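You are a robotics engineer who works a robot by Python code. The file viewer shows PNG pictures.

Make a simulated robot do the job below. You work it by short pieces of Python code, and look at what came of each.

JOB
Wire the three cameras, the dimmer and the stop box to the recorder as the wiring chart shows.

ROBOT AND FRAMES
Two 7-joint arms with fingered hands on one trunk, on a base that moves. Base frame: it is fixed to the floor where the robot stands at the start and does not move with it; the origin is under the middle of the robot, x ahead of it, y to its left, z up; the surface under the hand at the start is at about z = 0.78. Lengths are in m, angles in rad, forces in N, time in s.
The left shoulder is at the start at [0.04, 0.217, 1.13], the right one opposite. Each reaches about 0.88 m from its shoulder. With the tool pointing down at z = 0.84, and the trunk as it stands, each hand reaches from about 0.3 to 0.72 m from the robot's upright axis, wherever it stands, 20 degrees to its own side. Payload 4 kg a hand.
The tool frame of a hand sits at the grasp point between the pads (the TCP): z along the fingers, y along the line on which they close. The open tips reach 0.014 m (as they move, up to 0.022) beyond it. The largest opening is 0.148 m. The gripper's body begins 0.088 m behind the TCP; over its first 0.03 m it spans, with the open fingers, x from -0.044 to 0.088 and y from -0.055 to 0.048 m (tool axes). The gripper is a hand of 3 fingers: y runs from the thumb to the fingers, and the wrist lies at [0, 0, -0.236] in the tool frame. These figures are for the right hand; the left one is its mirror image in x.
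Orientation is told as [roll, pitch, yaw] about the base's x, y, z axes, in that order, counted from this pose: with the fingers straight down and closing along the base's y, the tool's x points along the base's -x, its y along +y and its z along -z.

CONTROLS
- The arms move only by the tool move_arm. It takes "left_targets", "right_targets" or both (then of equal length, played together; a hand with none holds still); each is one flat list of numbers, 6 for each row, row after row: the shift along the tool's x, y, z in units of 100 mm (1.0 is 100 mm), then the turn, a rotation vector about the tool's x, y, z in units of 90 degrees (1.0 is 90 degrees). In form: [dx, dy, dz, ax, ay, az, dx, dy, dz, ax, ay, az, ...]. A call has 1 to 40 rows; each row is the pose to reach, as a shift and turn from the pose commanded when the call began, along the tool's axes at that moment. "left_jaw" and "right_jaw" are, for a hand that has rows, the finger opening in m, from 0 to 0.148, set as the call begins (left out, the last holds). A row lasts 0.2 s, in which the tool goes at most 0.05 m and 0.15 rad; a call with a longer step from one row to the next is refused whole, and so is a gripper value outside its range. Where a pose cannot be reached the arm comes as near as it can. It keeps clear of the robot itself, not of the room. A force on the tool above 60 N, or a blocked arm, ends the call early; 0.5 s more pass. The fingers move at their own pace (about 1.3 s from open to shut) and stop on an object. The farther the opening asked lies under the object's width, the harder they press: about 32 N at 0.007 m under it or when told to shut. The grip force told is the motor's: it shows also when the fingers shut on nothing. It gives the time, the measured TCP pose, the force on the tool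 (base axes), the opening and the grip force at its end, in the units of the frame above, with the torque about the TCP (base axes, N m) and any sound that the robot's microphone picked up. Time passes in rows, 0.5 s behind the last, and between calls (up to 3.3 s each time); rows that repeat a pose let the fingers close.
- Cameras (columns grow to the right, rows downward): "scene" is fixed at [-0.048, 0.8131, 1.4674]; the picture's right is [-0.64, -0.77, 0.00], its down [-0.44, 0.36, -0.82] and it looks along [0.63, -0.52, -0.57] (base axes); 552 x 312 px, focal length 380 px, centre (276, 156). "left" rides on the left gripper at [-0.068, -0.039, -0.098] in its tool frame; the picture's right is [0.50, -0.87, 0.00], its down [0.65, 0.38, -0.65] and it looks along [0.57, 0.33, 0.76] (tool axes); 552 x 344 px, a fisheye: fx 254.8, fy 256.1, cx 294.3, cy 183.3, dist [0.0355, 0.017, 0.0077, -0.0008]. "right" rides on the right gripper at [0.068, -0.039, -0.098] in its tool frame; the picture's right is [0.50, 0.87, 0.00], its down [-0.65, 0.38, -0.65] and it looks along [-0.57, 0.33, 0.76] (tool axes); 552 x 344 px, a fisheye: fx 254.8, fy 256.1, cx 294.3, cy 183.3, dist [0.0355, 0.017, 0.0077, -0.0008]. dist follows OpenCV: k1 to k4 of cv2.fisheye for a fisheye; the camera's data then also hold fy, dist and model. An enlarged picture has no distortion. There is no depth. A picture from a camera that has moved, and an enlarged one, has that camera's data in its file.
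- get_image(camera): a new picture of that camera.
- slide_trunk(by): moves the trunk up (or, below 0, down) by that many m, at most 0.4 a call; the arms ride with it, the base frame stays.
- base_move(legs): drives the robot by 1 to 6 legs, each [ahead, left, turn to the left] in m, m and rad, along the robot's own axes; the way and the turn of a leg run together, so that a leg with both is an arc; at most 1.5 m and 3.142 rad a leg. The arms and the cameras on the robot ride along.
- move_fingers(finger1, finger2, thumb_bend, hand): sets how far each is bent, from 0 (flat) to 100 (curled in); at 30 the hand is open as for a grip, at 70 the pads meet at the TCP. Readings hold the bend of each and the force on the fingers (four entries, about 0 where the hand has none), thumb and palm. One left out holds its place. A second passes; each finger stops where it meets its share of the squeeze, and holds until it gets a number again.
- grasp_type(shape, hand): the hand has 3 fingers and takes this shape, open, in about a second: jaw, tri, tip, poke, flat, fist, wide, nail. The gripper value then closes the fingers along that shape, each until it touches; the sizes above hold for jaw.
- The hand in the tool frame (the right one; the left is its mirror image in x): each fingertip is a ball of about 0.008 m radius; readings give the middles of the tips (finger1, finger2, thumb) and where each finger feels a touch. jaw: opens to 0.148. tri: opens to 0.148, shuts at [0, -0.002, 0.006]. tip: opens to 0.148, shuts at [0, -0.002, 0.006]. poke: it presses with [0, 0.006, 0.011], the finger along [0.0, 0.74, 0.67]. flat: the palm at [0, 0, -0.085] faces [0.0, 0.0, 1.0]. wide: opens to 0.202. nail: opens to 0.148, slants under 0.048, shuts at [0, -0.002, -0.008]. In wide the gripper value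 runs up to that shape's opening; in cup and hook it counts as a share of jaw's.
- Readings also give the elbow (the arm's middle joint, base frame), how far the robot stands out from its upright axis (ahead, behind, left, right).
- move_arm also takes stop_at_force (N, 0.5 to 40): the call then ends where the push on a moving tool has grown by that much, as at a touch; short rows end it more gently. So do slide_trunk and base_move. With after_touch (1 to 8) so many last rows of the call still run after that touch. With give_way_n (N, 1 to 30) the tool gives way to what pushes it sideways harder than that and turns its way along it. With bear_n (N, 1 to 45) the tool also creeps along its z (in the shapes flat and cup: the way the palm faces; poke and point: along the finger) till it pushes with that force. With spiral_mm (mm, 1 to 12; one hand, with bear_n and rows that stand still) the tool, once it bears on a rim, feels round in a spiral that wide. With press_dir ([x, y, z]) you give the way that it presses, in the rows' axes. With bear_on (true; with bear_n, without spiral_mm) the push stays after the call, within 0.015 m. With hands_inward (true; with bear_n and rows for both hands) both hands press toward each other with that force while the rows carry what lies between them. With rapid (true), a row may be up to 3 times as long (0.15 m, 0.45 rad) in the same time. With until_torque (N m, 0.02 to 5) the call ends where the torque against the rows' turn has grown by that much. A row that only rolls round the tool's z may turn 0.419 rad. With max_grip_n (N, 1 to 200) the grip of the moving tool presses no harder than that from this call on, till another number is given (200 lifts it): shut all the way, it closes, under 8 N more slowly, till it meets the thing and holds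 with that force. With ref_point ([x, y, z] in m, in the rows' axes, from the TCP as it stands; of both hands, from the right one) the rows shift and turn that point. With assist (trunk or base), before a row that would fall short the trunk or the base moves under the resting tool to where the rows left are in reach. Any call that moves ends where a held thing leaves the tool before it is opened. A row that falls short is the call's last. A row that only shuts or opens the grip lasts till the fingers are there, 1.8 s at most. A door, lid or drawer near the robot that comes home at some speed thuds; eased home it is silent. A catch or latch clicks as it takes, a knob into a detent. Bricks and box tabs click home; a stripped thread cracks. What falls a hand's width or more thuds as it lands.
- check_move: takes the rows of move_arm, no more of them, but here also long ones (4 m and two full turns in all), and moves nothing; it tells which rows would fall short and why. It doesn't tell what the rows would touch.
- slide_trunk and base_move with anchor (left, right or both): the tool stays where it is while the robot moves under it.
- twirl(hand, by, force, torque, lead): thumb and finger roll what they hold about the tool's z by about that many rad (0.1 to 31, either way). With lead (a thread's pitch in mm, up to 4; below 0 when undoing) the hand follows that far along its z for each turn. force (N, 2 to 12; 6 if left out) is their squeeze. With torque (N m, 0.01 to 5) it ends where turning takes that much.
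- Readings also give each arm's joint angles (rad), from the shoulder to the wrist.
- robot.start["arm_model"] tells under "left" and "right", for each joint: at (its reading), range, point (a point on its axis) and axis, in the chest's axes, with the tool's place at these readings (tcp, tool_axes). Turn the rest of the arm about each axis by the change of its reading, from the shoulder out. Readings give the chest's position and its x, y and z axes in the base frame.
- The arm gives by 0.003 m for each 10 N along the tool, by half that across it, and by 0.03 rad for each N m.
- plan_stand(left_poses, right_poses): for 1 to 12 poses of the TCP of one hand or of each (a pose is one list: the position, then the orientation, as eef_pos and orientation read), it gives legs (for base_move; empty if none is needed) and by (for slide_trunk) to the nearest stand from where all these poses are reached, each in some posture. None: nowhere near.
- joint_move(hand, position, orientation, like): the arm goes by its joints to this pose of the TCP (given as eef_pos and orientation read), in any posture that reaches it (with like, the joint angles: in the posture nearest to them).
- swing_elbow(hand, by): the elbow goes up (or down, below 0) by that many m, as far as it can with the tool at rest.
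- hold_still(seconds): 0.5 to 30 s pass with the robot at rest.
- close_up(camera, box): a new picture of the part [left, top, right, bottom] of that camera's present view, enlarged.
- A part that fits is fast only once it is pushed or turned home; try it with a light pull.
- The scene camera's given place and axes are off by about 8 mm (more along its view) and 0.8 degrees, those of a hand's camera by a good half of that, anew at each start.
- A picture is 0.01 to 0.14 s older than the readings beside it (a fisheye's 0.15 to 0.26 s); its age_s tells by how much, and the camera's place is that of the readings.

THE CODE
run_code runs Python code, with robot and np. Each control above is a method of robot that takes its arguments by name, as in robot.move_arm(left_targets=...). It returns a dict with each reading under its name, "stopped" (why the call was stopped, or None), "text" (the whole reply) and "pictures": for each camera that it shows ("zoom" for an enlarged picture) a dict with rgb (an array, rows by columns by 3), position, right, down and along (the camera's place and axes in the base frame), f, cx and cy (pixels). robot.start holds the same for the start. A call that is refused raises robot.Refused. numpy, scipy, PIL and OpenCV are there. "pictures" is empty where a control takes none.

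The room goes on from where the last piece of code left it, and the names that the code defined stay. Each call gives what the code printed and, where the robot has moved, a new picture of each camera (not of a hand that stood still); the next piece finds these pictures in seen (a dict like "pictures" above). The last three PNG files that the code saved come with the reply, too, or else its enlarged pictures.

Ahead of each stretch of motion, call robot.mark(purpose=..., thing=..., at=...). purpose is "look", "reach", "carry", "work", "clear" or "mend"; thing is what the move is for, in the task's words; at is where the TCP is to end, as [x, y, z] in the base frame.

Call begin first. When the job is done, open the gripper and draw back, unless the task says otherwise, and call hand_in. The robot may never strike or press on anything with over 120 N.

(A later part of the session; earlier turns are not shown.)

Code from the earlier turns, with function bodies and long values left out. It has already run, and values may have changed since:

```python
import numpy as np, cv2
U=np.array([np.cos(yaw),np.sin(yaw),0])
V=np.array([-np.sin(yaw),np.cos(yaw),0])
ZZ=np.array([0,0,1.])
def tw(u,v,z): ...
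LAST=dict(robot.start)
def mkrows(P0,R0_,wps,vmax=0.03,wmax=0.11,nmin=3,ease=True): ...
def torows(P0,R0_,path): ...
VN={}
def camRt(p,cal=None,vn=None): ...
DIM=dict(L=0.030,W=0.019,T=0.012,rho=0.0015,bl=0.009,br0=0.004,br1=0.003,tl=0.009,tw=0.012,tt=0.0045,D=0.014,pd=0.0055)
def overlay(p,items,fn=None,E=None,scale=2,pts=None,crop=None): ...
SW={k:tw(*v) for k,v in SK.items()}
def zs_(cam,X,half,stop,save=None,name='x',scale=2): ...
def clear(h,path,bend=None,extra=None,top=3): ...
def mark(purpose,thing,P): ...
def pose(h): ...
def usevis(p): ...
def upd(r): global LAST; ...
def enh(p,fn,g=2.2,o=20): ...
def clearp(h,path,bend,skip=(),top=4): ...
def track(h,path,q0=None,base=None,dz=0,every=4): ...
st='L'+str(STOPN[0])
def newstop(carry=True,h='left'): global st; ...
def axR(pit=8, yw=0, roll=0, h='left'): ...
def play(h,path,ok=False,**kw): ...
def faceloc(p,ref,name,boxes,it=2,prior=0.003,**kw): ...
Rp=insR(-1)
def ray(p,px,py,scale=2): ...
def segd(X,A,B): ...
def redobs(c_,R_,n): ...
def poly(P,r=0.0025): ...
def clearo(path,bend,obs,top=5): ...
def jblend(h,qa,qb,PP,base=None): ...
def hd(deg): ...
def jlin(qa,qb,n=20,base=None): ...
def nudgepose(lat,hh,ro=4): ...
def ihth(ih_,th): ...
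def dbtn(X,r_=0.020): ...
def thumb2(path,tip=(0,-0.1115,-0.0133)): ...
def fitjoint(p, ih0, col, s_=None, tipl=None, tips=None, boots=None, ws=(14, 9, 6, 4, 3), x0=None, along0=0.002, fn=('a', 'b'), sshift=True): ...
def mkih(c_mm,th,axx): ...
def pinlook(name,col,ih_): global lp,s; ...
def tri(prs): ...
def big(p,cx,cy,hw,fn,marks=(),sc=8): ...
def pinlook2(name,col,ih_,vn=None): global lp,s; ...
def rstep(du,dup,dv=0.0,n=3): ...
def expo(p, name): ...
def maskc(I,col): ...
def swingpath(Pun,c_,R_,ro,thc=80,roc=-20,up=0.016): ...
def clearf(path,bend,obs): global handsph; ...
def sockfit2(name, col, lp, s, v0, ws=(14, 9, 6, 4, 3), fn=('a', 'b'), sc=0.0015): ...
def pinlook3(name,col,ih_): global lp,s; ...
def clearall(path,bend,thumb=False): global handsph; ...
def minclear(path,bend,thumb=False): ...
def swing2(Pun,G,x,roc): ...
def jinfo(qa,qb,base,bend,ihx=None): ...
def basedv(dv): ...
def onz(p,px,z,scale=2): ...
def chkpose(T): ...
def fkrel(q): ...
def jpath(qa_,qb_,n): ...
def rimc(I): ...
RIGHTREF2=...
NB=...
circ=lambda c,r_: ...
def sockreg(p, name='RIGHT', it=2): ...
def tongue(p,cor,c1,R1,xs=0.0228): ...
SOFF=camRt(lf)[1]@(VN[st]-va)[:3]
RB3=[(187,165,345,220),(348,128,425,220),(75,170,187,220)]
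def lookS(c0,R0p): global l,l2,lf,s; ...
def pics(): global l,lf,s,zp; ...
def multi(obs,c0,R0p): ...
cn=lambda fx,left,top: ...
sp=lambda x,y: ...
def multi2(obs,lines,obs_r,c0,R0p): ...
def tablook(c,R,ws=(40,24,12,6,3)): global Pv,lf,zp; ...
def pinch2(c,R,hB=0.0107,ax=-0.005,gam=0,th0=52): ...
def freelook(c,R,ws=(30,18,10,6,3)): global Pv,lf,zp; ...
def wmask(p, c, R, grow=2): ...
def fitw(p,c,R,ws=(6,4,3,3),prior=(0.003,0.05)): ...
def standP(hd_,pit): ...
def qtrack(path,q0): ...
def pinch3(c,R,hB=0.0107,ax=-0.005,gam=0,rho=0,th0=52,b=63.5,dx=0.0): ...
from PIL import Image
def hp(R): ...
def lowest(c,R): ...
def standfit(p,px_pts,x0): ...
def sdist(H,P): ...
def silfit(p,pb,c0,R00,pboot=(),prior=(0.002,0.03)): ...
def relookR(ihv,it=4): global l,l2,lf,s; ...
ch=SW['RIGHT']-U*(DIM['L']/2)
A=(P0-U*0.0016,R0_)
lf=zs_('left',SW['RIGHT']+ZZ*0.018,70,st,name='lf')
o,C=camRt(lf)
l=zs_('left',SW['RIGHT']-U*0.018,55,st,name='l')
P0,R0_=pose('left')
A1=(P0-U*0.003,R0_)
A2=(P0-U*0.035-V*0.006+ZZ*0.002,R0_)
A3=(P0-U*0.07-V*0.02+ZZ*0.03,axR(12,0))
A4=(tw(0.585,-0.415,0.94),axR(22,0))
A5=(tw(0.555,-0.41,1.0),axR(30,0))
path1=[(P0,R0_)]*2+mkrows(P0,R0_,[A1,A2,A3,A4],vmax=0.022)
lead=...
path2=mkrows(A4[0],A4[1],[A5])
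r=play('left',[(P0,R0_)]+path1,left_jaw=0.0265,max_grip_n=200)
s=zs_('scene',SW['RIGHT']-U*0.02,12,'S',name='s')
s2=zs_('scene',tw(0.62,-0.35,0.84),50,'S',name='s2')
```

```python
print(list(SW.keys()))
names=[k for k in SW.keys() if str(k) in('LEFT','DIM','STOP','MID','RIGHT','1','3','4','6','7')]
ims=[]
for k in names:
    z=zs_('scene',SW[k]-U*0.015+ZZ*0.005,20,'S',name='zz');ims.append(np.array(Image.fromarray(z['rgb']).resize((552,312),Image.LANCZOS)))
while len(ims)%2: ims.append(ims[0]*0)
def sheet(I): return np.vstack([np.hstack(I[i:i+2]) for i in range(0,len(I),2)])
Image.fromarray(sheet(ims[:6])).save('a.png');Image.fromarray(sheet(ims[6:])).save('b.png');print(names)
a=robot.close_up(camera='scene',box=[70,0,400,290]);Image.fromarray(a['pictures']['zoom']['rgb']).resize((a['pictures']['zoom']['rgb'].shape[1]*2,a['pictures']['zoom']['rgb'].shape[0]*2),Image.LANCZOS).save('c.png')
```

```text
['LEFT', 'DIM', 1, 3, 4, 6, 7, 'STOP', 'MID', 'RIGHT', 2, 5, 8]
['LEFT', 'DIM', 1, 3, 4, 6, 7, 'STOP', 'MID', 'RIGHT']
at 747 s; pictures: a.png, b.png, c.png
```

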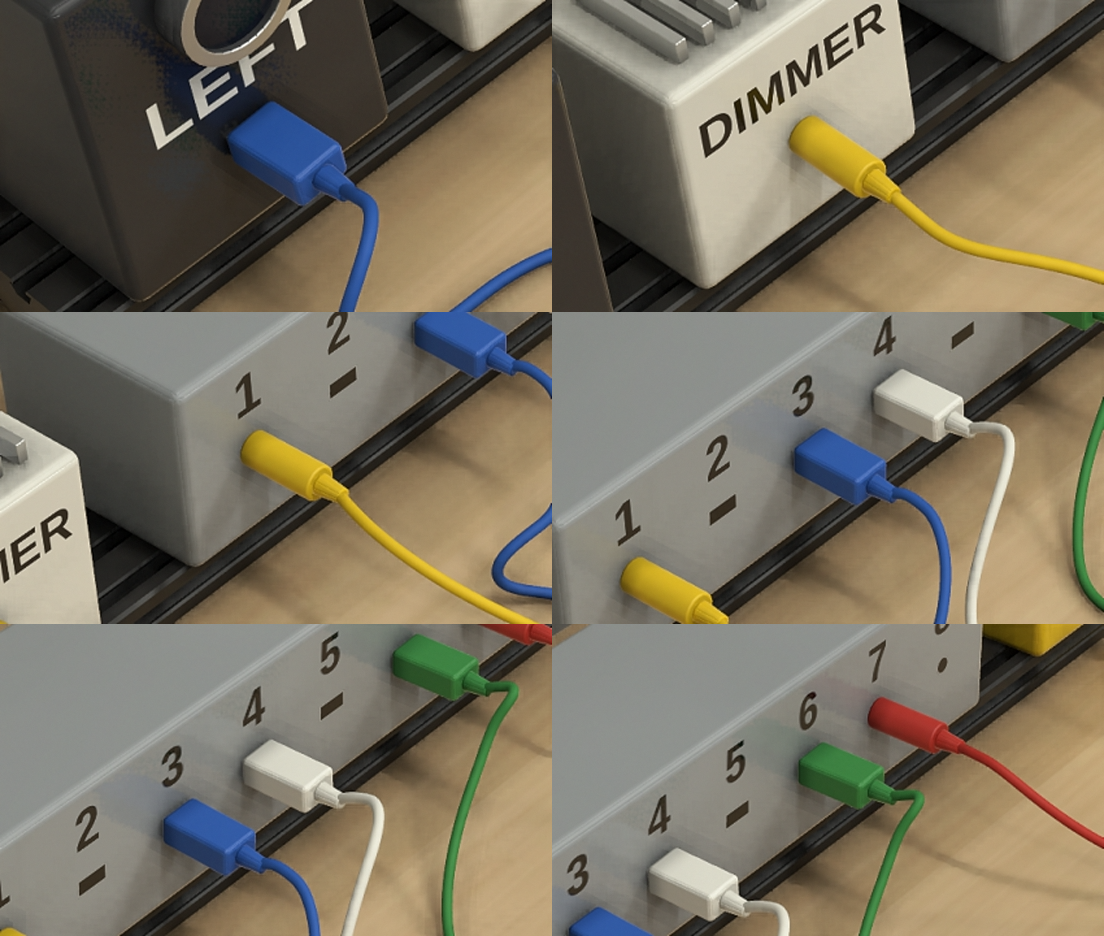

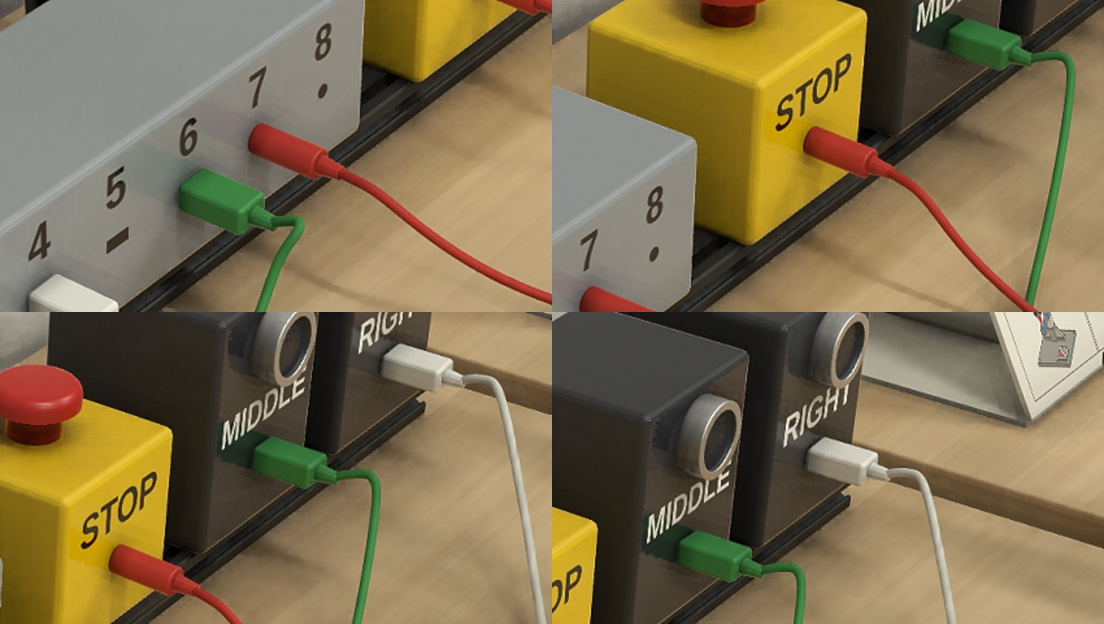

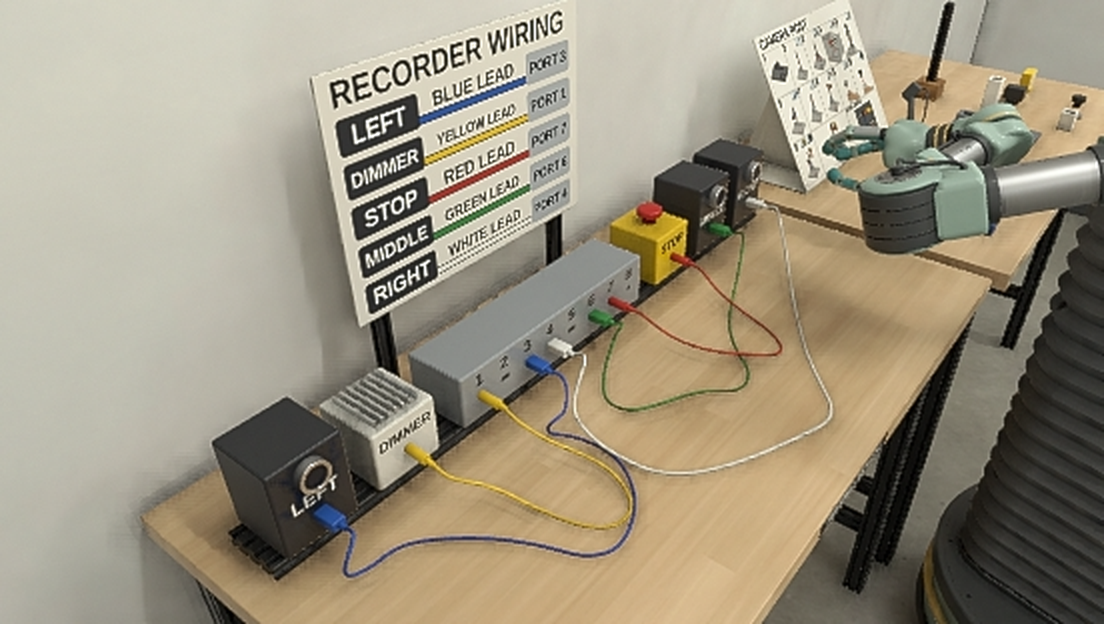

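```python
ims=[]
for k,col in [('LEFT','b'),(3,'b'),(4,'w'),(6,'g'),('MID','g'),('RIGHT','w')]:
    z=zs_('scene',SW[k]-U*0.015,13 if k!='LEFT' else 18,'S',name='zz')
    if k=='RIGHT': z['stop']='SR'
    overlay(enh(z,None,1.2,5),[(SW[k]-U*(DIM['L']/2),Rp,col)],'t');ims.append(np.array(Image.open('t.png').convert('RGB').resize((552,312),Image.LANCZOS)))
Image.fromarray(sheet(ims)).save('a.png')
ims=[]
for k in ['DIM',1,7,'STOP']:
    z=zs_('scene',SW[k]-U*0.008,10,'S',name='zz');ims.append(np.array(Image.fromarray(z['rgb']).resize((552,312),Image.LANCZOS)))
Image.fromarray(sheet(ims)).save('b.png')
s0=robot.start['pictures']['scene']['rgb'];s1=robot.get_image(camera='scene')['pictures']['scene']['rgb']
Image.fromarray(np.vstack([s0,s1])).resize((1104,1248),Image.LANCZOS).save('c.png')
```

```text
at 747 s; pictures: a.png, b.png, c.png
```

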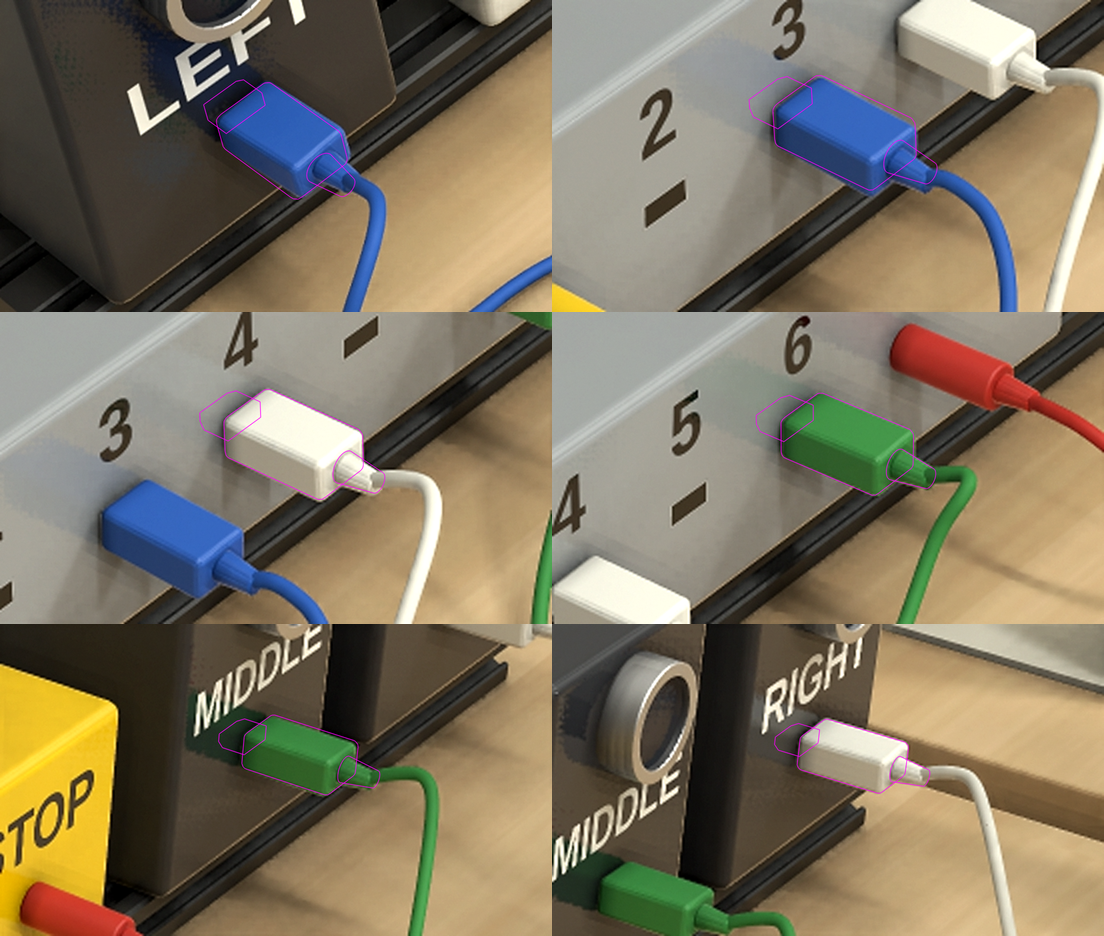

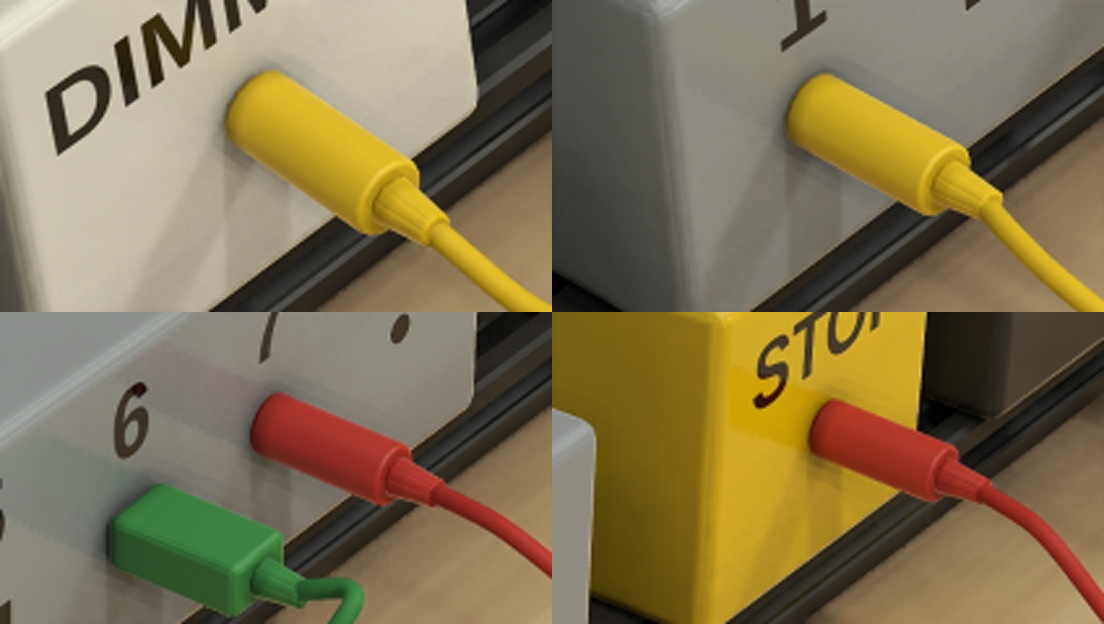

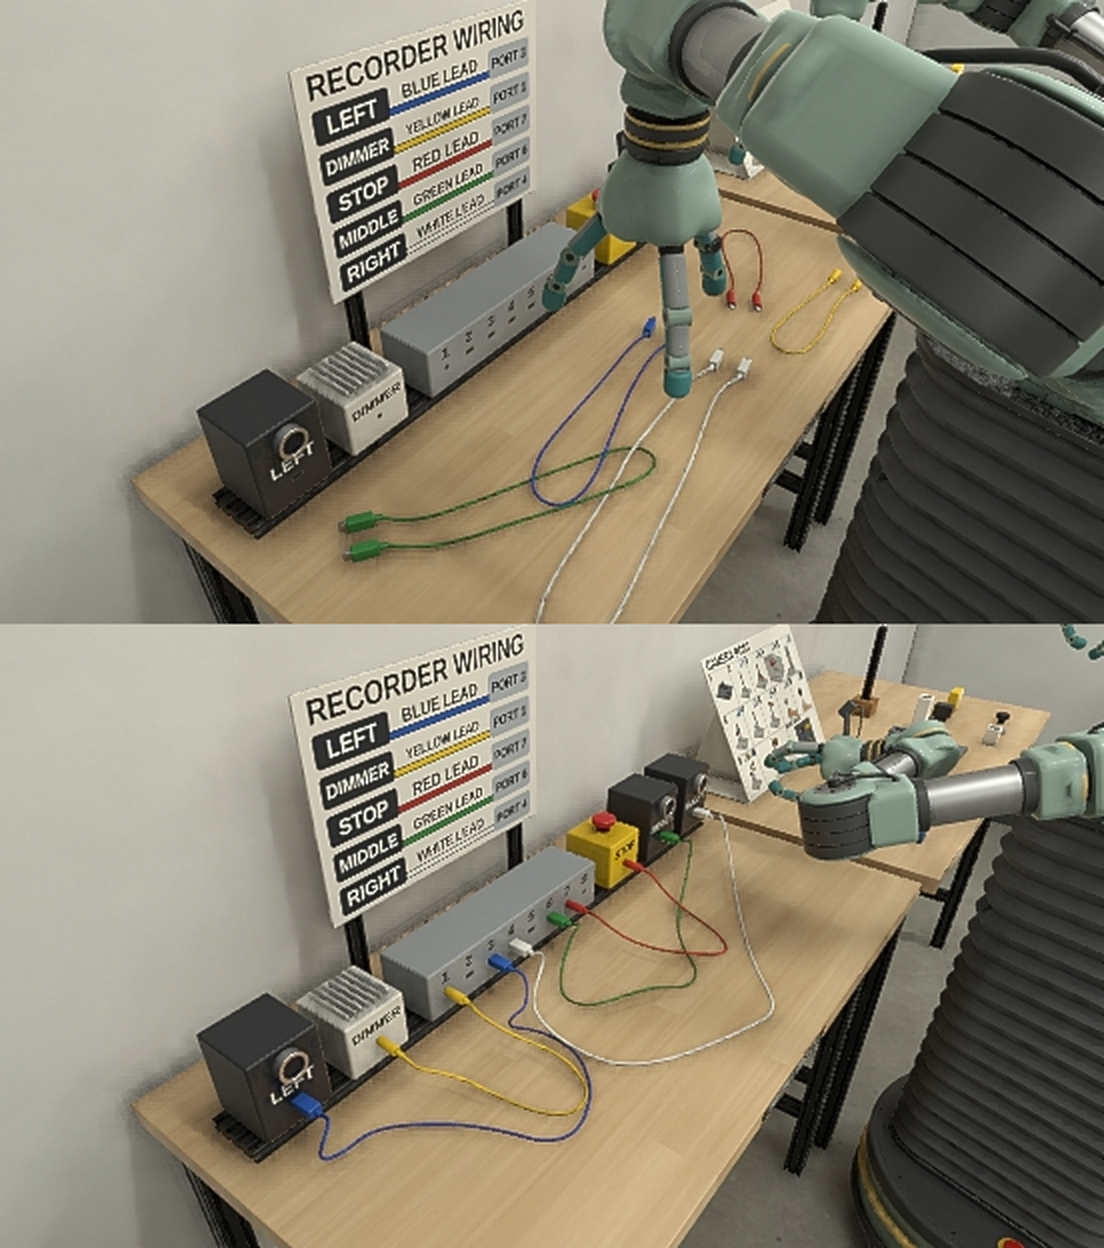

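```python
A5=(tw(0.565,-0.425,1.0),axR(30,0));P0,R0_=pose('left');path=mkrows(P0,R0_,[A5],vmax=0.02);track('left',path);clear('left',path,[30,30,30],extra=NB)
mark('clear','white plug',A5[0]);r=play('left',path,left_jaw=0.148)
r=upd(robot.grasp_type(shape='jaw',hand='right'));print({k:r[k] for k in r if any(x in k for x in('grip_width','contact_force','shape','stopped'))})
```

```text
3 [ 1.34  0.77 -1.35  2.42  1.4  -2.46 -2.18] elb [ 0.41 -0.15  1.07] m 0.09 dq 0.09
   clearance mm: [('table', np.float64(93.9), 'f2tip', 0), ('board', np.float64(129.0), 'thtip', 0), ('RIGHTlens', np.float64(131.6), 'f1tip', 0)]
t 748.3 stopped None | uvz [ 0.5652 -0.4229  1.0025] F(uvz) [-1.3 -0.1 -0.4] T [0.02 0.01 0.01] w 0.1466 gf 0.0
   q [1.335, 0.787, -1.3, 2.445, 1.433, -2.484, -2.189] elb [ 0.408 -0.148  1.071] bend [30.0, 30.0, 31.0] ff [0.1, 0.0, 0.0, 0.0, 0.1, 0.0] tips [[-0.0712, 0.0402, 0.0056], [0.0714, 0.0411, 0.0062], [0.0001, -0.0819, 0.0063]]
   > left joints allow a turn about the tool's z of: [0.873, -5.236]
   err mm(uvz) [0.2 2.1 2.5] deg [ 0.14  0.07 -0.05] rows 4
{'stopped': None, 'left_contact_force': [-0.6, 0.0, 0.2], 'left_grip_width': 0.1479, 'left_shape': 'jaw', 'right_contact_force': [-0.5, 0.5, 0.1], 'right_grip_width': 0.1399, 'right_shape': 'jaw'}
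at 749 s; pictures: scene, right, left
```

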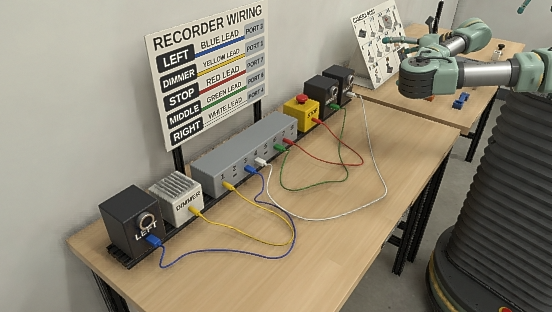

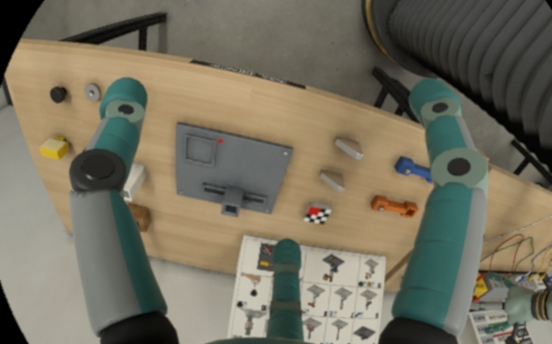

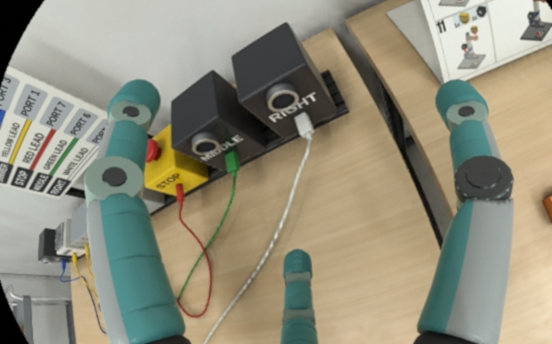

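Request:
hand_in()

```text
Handed in.
```

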